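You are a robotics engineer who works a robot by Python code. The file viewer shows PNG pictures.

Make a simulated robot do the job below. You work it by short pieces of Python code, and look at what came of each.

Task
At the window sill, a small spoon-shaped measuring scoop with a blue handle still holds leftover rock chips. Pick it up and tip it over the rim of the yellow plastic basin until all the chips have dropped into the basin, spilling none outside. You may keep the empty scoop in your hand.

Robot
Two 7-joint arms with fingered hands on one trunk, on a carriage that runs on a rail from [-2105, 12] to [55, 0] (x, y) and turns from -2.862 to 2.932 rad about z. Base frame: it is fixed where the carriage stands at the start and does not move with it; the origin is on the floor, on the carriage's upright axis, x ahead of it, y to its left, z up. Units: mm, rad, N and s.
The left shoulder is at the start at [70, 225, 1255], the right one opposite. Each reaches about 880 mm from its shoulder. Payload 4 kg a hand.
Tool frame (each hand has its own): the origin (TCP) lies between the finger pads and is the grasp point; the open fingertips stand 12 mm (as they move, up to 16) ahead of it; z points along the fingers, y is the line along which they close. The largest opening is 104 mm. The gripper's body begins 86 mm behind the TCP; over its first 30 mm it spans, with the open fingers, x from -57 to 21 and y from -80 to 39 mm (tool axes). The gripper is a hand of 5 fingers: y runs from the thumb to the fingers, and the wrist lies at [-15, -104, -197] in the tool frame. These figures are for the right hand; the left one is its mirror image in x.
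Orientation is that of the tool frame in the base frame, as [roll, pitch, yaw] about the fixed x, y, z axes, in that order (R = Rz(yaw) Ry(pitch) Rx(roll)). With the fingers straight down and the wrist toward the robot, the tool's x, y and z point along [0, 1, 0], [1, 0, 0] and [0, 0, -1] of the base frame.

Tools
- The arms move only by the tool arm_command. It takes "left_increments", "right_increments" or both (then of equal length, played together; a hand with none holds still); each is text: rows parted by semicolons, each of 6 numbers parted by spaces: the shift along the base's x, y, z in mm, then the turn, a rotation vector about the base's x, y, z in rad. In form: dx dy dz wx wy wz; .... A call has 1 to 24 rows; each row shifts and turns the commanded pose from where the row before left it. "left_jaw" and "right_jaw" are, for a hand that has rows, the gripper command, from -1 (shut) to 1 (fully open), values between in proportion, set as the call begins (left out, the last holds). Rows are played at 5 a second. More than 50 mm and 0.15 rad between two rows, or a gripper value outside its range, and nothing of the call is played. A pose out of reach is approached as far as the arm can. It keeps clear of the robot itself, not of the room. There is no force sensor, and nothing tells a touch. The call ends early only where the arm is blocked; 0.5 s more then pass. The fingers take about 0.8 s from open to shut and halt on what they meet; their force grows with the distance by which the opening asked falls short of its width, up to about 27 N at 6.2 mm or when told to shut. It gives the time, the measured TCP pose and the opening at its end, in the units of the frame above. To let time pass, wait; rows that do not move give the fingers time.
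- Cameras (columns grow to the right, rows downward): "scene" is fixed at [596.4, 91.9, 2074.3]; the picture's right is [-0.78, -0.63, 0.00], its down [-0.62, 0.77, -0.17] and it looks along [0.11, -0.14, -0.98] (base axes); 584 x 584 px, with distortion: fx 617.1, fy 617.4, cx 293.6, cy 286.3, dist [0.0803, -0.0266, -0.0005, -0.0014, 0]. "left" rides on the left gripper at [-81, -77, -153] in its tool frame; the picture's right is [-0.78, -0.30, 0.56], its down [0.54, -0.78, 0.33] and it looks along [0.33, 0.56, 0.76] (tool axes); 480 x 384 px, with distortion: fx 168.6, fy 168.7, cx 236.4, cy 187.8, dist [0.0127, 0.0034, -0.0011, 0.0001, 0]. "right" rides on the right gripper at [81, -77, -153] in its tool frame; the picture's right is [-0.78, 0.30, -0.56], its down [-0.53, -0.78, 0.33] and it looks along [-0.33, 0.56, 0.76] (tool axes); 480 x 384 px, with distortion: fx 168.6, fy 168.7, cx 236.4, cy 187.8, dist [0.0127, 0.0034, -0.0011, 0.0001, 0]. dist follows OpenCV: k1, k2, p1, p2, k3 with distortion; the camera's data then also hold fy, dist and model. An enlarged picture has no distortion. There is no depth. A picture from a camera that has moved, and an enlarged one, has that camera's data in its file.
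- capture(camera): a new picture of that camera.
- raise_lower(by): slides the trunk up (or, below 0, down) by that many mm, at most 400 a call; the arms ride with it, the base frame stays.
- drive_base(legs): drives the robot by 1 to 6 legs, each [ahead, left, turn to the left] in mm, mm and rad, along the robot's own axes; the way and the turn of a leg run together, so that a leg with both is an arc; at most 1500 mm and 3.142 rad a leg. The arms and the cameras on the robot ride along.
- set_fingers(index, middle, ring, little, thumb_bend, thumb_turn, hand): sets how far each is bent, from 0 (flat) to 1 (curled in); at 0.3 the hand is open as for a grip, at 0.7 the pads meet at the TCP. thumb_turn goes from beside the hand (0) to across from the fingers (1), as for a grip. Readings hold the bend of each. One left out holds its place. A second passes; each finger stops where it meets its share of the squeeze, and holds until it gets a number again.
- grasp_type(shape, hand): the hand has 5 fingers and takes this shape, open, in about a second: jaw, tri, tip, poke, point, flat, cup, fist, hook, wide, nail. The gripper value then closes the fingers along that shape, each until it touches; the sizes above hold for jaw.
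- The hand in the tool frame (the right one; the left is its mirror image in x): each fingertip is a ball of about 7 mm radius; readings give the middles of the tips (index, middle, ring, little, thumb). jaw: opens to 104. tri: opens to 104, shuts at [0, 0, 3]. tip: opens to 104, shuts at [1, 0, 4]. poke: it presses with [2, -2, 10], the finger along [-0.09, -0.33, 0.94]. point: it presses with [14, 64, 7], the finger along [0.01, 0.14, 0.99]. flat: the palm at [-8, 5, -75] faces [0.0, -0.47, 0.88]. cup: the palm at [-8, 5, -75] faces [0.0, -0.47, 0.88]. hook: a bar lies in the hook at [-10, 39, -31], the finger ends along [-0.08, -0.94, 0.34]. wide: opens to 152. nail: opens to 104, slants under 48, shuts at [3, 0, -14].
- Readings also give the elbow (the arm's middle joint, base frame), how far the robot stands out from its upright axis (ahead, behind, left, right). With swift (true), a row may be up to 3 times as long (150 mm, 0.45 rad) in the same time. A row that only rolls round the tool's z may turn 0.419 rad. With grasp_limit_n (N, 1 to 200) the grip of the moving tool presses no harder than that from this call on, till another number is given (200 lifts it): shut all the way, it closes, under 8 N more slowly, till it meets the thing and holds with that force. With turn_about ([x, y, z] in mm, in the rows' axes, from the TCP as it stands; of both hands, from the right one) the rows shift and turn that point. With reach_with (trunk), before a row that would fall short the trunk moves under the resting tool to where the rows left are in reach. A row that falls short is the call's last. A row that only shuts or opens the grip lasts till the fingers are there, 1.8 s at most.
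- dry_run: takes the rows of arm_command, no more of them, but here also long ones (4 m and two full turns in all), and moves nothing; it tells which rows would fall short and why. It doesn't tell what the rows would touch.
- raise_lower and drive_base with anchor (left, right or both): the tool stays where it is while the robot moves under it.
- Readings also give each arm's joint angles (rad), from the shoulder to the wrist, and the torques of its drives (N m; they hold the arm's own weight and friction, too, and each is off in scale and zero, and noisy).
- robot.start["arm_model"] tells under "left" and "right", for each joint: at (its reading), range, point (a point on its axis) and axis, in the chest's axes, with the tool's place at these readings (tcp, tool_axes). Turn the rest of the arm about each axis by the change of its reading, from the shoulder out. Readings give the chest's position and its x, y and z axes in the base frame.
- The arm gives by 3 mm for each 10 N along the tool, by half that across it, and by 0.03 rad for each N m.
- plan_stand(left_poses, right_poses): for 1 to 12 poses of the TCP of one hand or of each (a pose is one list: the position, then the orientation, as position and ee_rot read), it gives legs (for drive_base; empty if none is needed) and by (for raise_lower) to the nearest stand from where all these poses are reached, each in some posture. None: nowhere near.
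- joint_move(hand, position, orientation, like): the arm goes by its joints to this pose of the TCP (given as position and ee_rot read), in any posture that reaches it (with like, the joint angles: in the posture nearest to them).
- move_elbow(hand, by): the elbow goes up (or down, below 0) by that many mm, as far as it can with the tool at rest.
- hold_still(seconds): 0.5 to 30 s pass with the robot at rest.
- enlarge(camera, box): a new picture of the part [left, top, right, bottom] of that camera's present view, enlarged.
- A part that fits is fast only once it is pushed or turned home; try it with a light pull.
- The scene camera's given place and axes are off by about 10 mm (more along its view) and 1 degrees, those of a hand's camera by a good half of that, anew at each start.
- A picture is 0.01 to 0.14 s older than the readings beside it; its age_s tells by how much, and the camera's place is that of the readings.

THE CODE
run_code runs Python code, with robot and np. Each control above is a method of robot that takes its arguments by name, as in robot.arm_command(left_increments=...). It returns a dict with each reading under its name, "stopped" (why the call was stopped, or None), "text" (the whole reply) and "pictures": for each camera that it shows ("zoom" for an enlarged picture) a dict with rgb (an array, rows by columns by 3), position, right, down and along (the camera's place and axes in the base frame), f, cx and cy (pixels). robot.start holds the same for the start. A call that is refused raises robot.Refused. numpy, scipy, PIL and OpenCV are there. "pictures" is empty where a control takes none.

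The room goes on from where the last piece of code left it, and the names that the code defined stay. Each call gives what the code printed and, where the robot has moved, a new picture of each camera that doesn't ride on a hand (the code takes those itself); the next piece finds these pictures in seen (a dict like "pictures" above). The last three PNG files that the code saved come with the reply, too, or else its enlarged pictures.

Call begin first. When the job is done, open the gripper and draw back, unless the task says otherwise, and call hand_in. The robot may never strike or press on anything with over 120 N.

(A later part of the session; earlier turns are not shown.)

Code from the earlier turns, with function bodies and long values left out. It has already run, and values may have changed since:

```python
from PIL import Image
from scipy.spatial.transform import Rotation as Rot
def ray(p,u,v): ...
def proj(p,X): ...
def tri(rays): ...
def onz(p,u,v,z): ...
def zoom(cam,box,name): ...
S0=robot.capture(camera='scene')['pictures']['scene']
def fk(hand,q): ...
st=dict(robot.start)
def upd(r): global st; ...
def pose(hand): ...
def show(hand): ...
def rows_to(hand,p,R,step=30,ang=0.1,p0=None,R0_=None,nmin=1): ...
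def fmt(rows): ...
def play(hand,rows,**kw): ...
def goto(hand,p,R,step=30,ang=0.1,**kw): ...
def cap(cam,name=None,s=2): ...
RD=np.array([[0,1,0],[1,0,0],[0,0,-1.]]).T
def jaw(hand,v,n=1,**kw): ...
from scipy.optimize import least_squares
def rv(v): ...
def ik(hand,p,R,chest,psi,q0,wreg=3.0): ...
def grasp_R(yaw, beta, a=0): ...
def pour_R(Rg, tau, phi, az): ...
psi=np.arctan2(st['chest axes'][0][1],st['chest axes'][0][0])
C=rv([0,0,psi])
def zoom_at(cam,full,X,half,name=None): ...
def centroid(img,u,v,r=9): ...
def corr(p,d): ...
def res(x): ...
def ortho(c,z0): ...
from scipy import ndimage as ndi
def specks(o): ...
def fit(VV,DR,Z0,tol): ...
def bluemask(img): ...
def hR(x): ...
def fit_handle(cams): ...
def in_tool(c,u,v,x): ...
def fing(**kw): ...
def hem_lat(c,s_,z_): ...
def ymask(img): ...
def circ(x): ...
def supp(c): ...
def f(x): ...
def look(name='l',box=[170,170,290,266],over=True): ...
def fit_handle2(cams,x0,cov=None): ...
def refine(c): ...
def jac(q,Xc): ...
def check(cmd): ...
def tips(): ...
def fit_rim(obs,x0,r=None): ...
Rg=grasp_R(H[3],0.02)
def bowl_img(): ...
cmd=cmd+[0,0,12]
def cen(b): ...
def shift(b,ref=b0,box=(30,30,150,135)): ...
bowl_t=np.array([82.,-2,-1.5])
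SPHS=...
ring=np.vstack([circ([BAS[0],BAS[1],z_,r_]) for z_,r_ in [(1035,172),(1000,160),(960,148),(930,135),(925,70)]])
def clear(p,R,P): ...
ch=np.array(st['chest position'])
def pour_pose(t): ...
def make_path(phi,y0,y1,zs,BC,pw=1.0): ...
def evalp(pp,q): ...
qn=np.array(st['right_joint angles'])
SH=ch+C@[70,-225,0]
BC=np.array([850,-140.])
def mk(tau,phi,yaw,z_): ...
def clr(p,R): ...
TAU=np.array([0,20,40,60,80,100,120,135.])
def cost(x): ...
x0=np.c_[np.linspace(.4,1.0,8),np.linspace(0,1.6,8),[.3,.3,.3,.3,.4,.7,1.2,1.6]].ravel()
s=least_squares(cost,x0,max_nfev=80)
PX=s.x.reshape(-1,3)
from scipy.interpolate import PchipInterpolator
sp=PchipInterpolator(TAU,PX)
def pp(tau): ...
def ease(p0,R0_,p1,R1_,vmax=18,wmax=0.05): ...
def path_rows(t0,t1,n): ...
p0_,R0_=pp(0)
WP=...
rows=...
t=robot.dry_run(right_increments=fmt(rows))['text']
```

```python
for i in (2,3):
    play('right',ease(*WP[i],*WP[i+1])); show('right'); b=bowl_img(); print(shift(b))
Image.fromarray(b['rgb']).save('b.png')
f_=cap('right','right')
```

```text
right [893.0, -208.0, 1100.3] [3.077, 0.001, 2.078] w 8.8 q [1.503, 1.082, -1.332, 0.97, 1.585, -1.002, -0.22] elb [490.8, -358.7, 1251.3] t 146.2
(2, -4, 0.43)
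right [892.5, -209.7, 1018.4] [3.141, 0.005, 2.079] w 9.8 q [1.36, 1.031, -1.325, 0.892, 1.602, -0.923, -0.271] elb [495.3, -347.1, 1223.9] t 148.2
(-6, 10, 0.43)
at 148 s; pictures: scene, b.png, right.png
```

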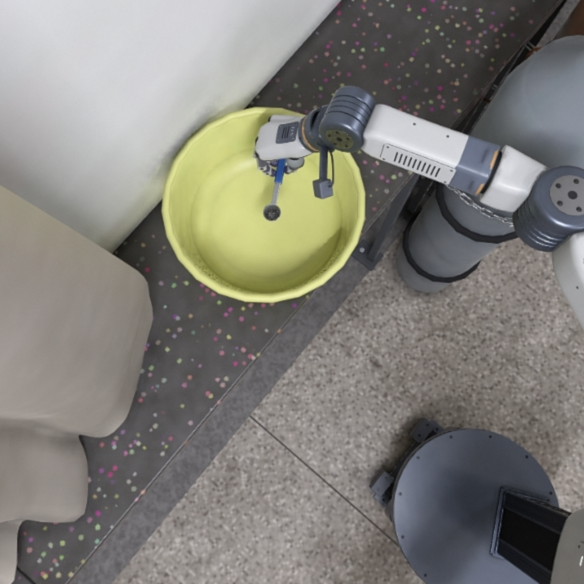

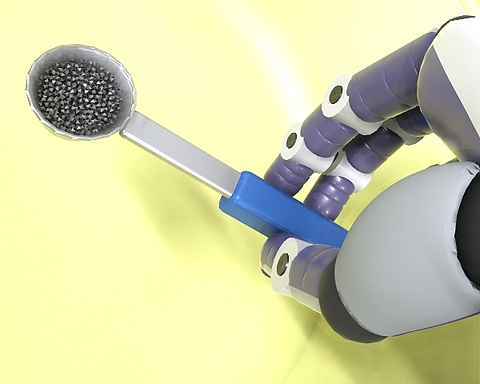

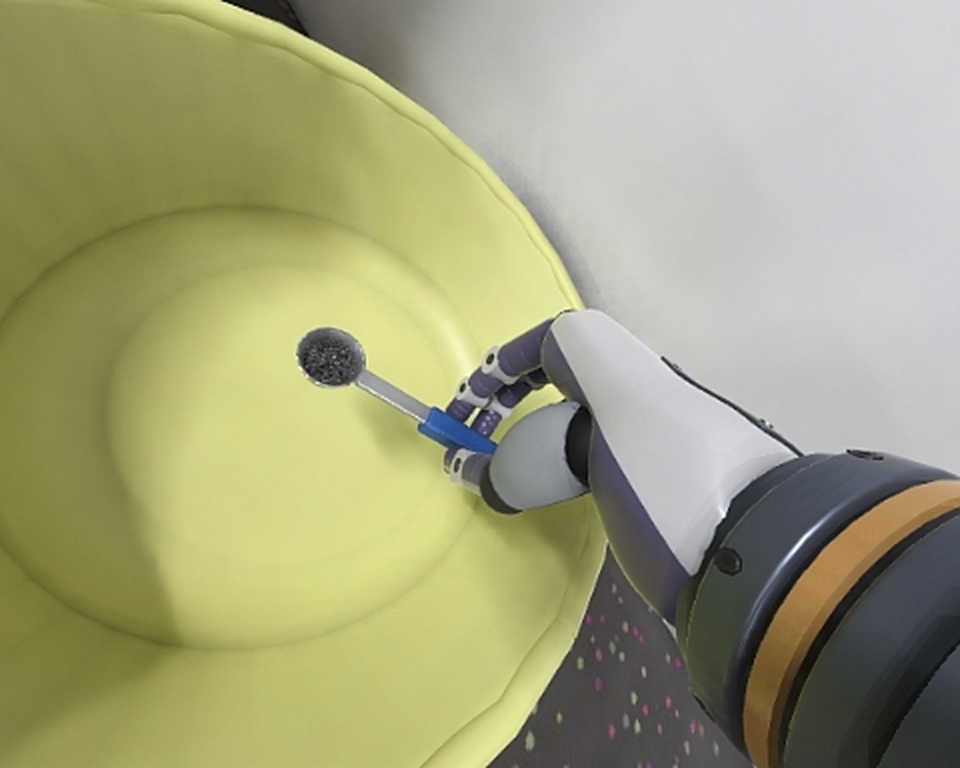

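```python
def rep(tau):
    p_,R_=pp(tau); p,R=pose('right'); show('right'); print('err',(p-p_).round(1),Rot.from_matrix(R@R_.T).as_rotvec().round(3))
    return np.linalg.norm(p-p_)<5
play('right',path_rows(0,40,14)); ok=rep(40); b1=bowl_img()
if ok:
    play('right',path_rows(40,70,18)); rep(70); upd(robot.hold_still(seconds=1))
b2=bowl_img()
Image.fromarray(np.hstack([b1['rgb'],b2['rgb']])).save('b.png')
f_=cap('right','right')
a=zoom('scene',[150,90,380,320],'a')
```

```text
right [912.2, -169.7, 1058.7] [-2.735, 0.589, 2.667] w 8.3 q [1.527, 0.855, -1.529, 0.977, 1.138, -1.065, -0.497] elb [522.5, -290.0, 1254.1] t 151.4
err [-0.5  0.8  0.5] [-0.    -0.008 -0.001]
right [905.8, -120.2, 1077.1] [-2.077, 0.795, -2.791] w 10.0 q [1.557, 0.813, -1.695, 1.241, 0.749, -1.112, -0.606] elb [530.0, -276.0, 1262.2] t 155.6
err [-0.2 -0.   1.6] [ 0.001 -0.005  0.004]
at 158 s; pictures: scene, b.png, right.png, a.png
```

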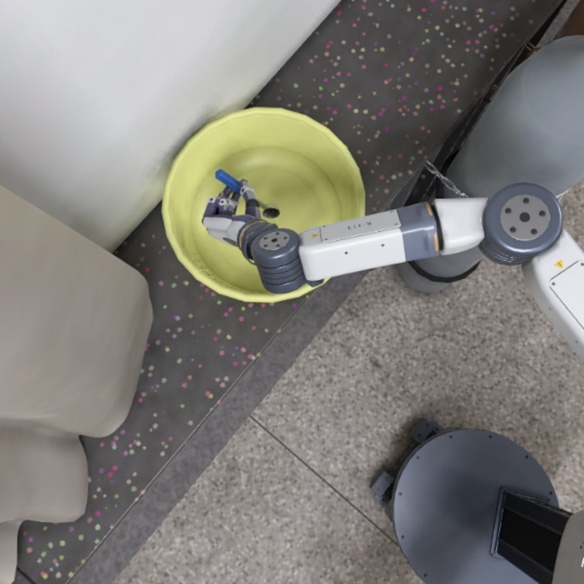

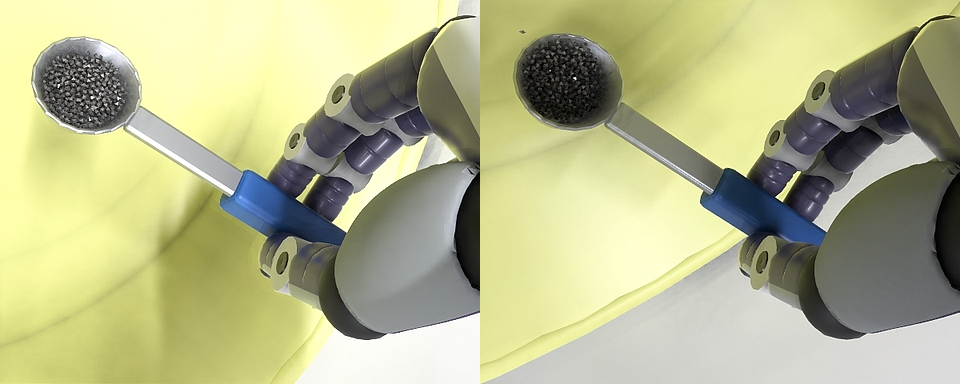

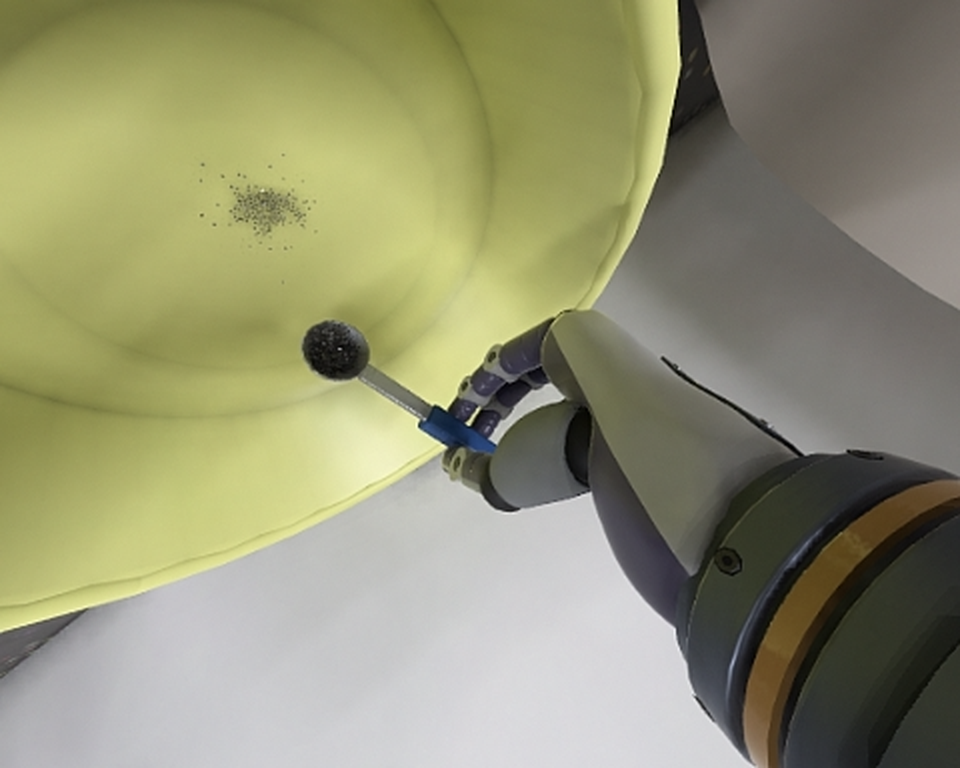

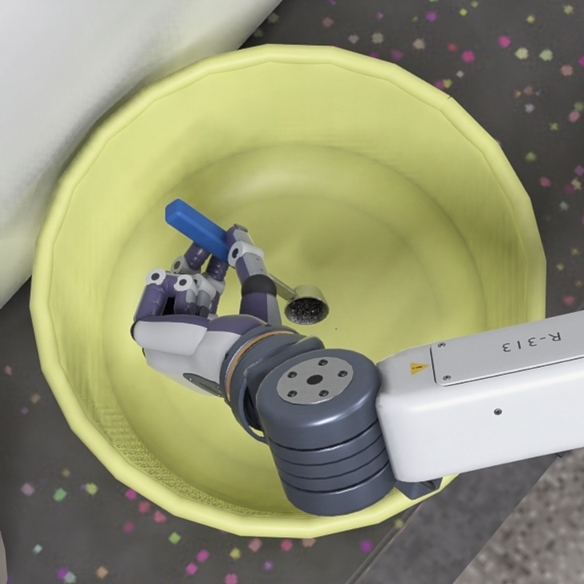

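```python
play('right',path_rows(70,88,14)); ok=rep(88); upd(robot.hold_still(seconds=1.5)); b1=bowl_img()
if ok:
    play('right',path_rows(88,105,14)); rep(105); upd(robot.hold_still(seconds=1.5))
b2=bowl_img()
Image.fromarray(np.hstack([b1['rgb'],b2['rgb']])).save('b.png')
f_=cap('right','right')
a=zoom('scene',[150,90,380,320],'a')
```

```text
right [891.5, -91.7, 1095.6] [-1.616, 0.726, -2.258] w 9.1 q [1.59, 0.817, -1.827, 1.429, 0.49, -1.162, -0.653] elb [525.4, -279.0, 1266.1] t 161.1
err [0.5 0.8 1.4] [-0.001 -0.001  0.001]
right [873.3, -73.6, 1127.9] [-1.257, 0.569, -1.888] w 10.7 q [1.637, 0.831, -1.953, 1.578, 0.234, -1.241, -0.71] elb [523.6, -283.2, 1272.3] t 166.0
err [-0.8  0.9  2.4] [-0.001 -0.001  0.006]
at 168 s; pictures: scene, b.png, right.png, a.png
```

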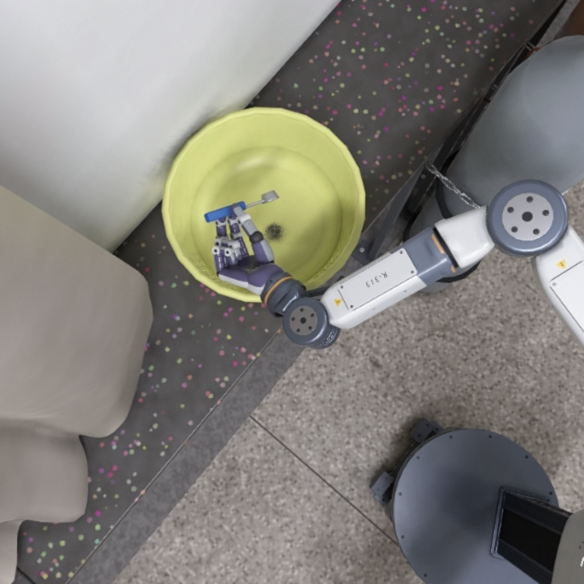

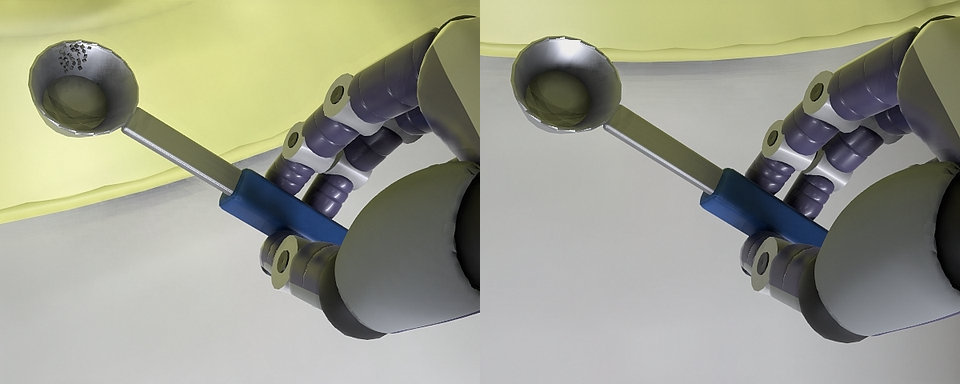

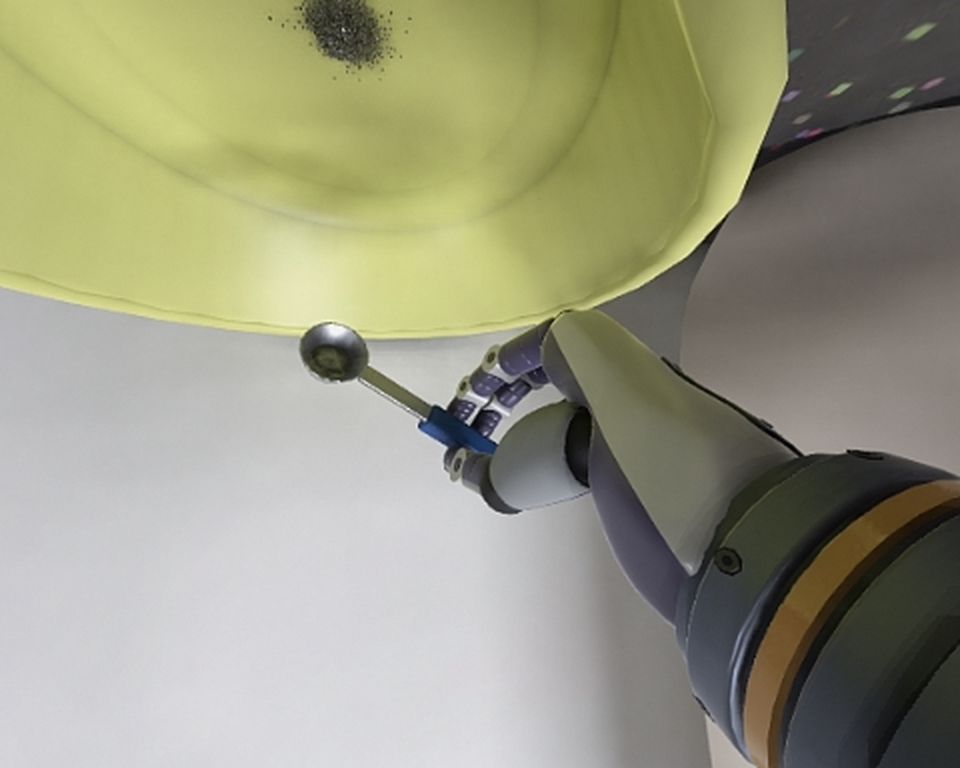

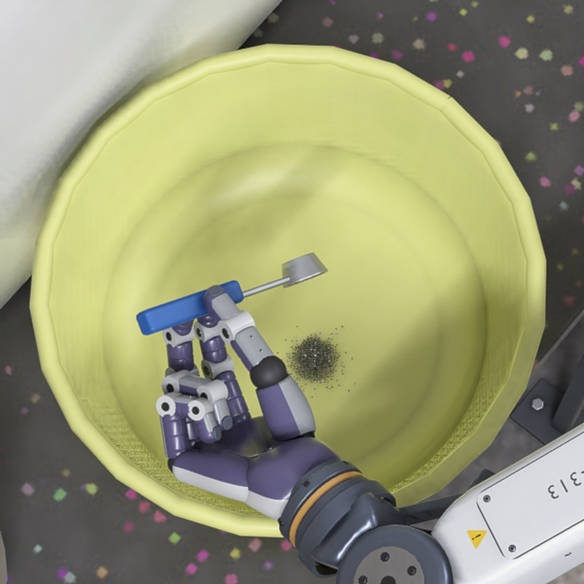

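```python
play('right',path_rows(105,123,10)); rep(123); upd(robot.hold_still(seconds=2))
b1=robot.enlarge(camera='right',box=[128,148,208,212])['pictures']['zoom']
play('right',path_rows(123,100,8)); rep(100)
def ppu(tau):
    phi,yaw,z_=sp(tau); return mk(tau,phi,yaw,np.interp(tau,[0,60,100],[1110,1085,1000+100*sp(100)[2]]))
P=[ppu(t) for t in np.linspace(100,0,25)]
rows=[np.r_[P[i+1][0]-P[i][0],Rot.from_matrix(P[i+1][1]@P[i][1].T).as_rotvec()] for i in range(24)]
t=robot.dry_run(right_increments=fmt(rows))['text']; print(t[:80])
if t.startswith('every row'): play('right',rows); show('right')
b2=robot.enlarge(camera='right',box=[128,148,208,212])['pictures']['zoom']
Image.fromarray(np.hstack([b1['rgb'],b2['rgb']])).save('b.png')
a=zoom('scene',[220,150,330,260],'a')
```

```text
right [859.1, -65.3, 1160.6] [-0.938, 0.392, -1.662] w 11.2 q [1.635, 0.834, -2.047, 1.637, -0.079, -1.337, -0.74] elb [525.4, -283.5, 1270.1] t 170.0
err [-0.7 -0.9  0.7] [ 0.003 -0.003  0.006]
right [877.3, -76.5, 1116.9] [-1.354, 0.621, -1.974] w 9.8 q [1.623, 0.838, -1.887, 1.55, 0.316, -1.218, -0.726] elb [526.5, -284.5, 1260.2] t 174.1
err [-1.4  2.2  0. ] [ 0.    -0.002  0.006]
every row is in reach
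right fingertips at the last pose, as now bent (base frame
right [892.4, -210.8, 1108.5] [3.137, 0.002, 2.08] w 10.5 q [1.545, 1.025, -1.293, 0.883, 1.545, -1.122, -0.246] elb [500.1, -344.3, 1249.7] t 179.3
at 179 s; pictures: scene, b.png, a.png
```

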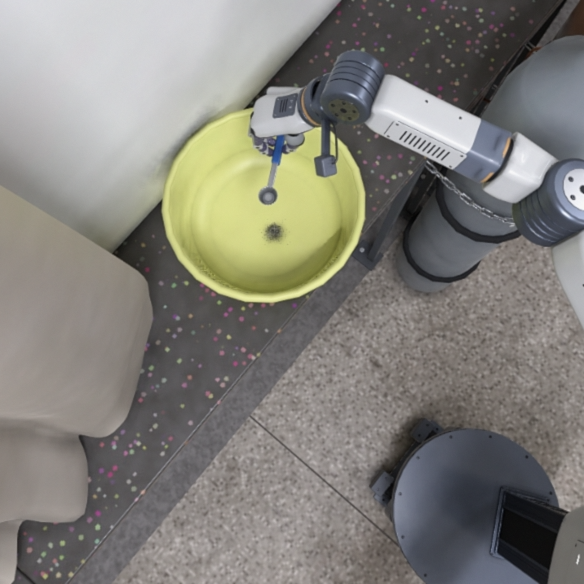

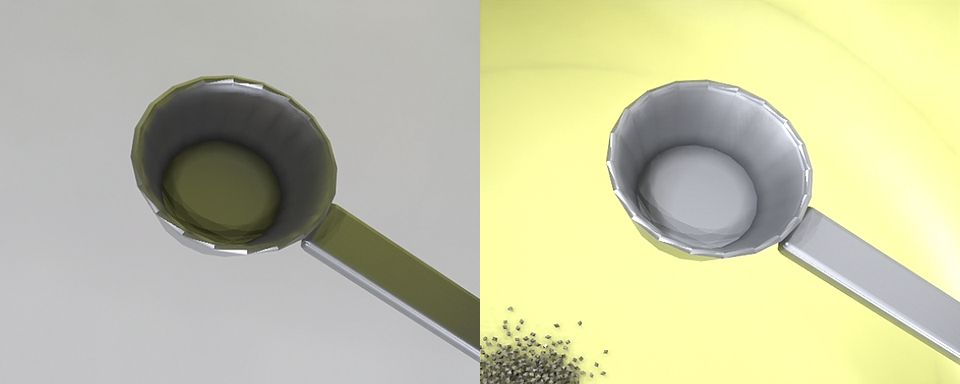

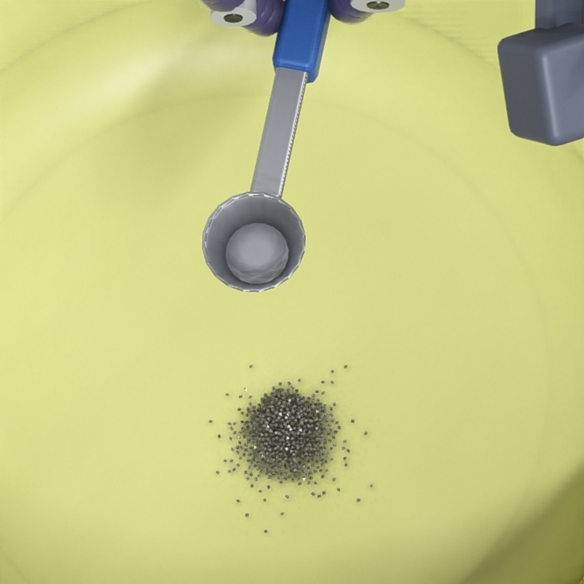

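```python
p,R=pose('right')
p1=np.array([760,-40,1170.]); R1_=grasp_R(0.4,0.1)
play('right',ease(p,R,p1,R1_,vmax=25)); show('right')
p2=np.array([660,20,1170.]); R2_=grasp_R(0.4,0.2)
play('right',ease(p1,R1_,p2,R2_,vmax=25)); show('right')
upd(robot.hold_still(seconds=2)); print(st['right_grip_width'])
a=zoom('scene',[110,365,225,480],'a')
b=zoom('scene',[150,90,380,320],'b')
c_=zoom('scene',[165,280,280,395],'c')
S1=cap('scene'); print(np.round(ndi.center_of_mass(ymask(S0['rgb'])),1),np.round(ndi.center_of_mass(ymask(S1['rgb'])),1))
```

```text
right [760.2, -37.6, 1170.4] [3.045, 0.0, 1.974] w 10.5 q [1.606, 1.086, -1.314, 1.703, 1.171, -1.262, 0.675] elb [485.8, -362.1, 1265.5] t 182.5
right [659.1, 19.8, 1171.6] [2.944, 0.005, 1.97] w 10.5 q [1.587, 1.063, -1.295, 2.094, 0.984, -1.403, 1.063] elb [492.9, -353.5, 1267.1] t 184.5
10.5
[204.4 263.3] [204.2 263.1]
at 187 s; pictures: scene, a.png, b.png, c.png
```

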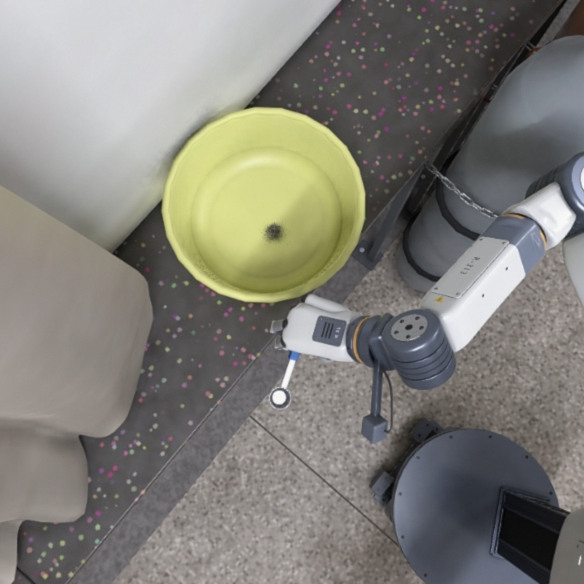

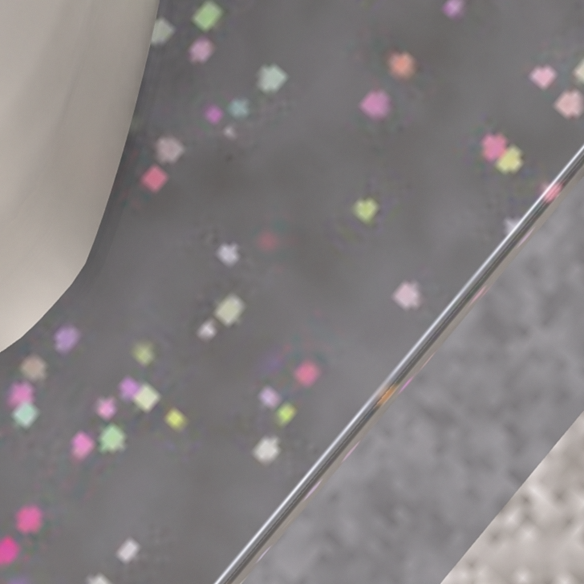

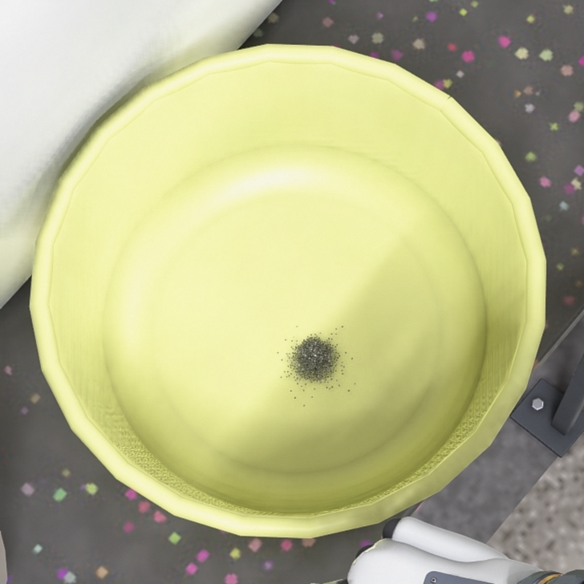

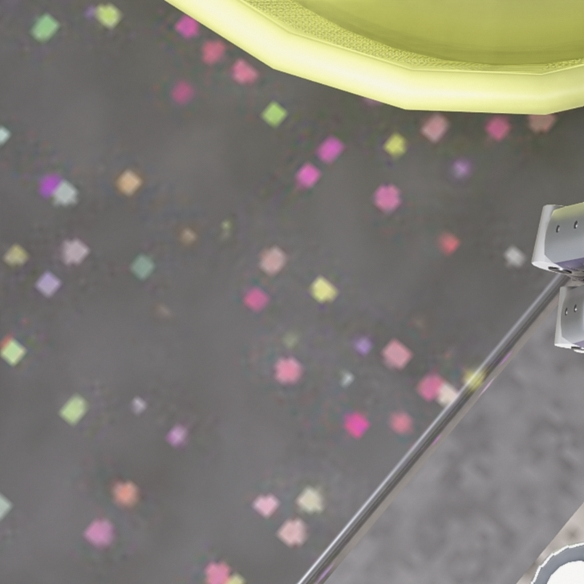

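Request:
hand_in()

```text
Handed in.
```

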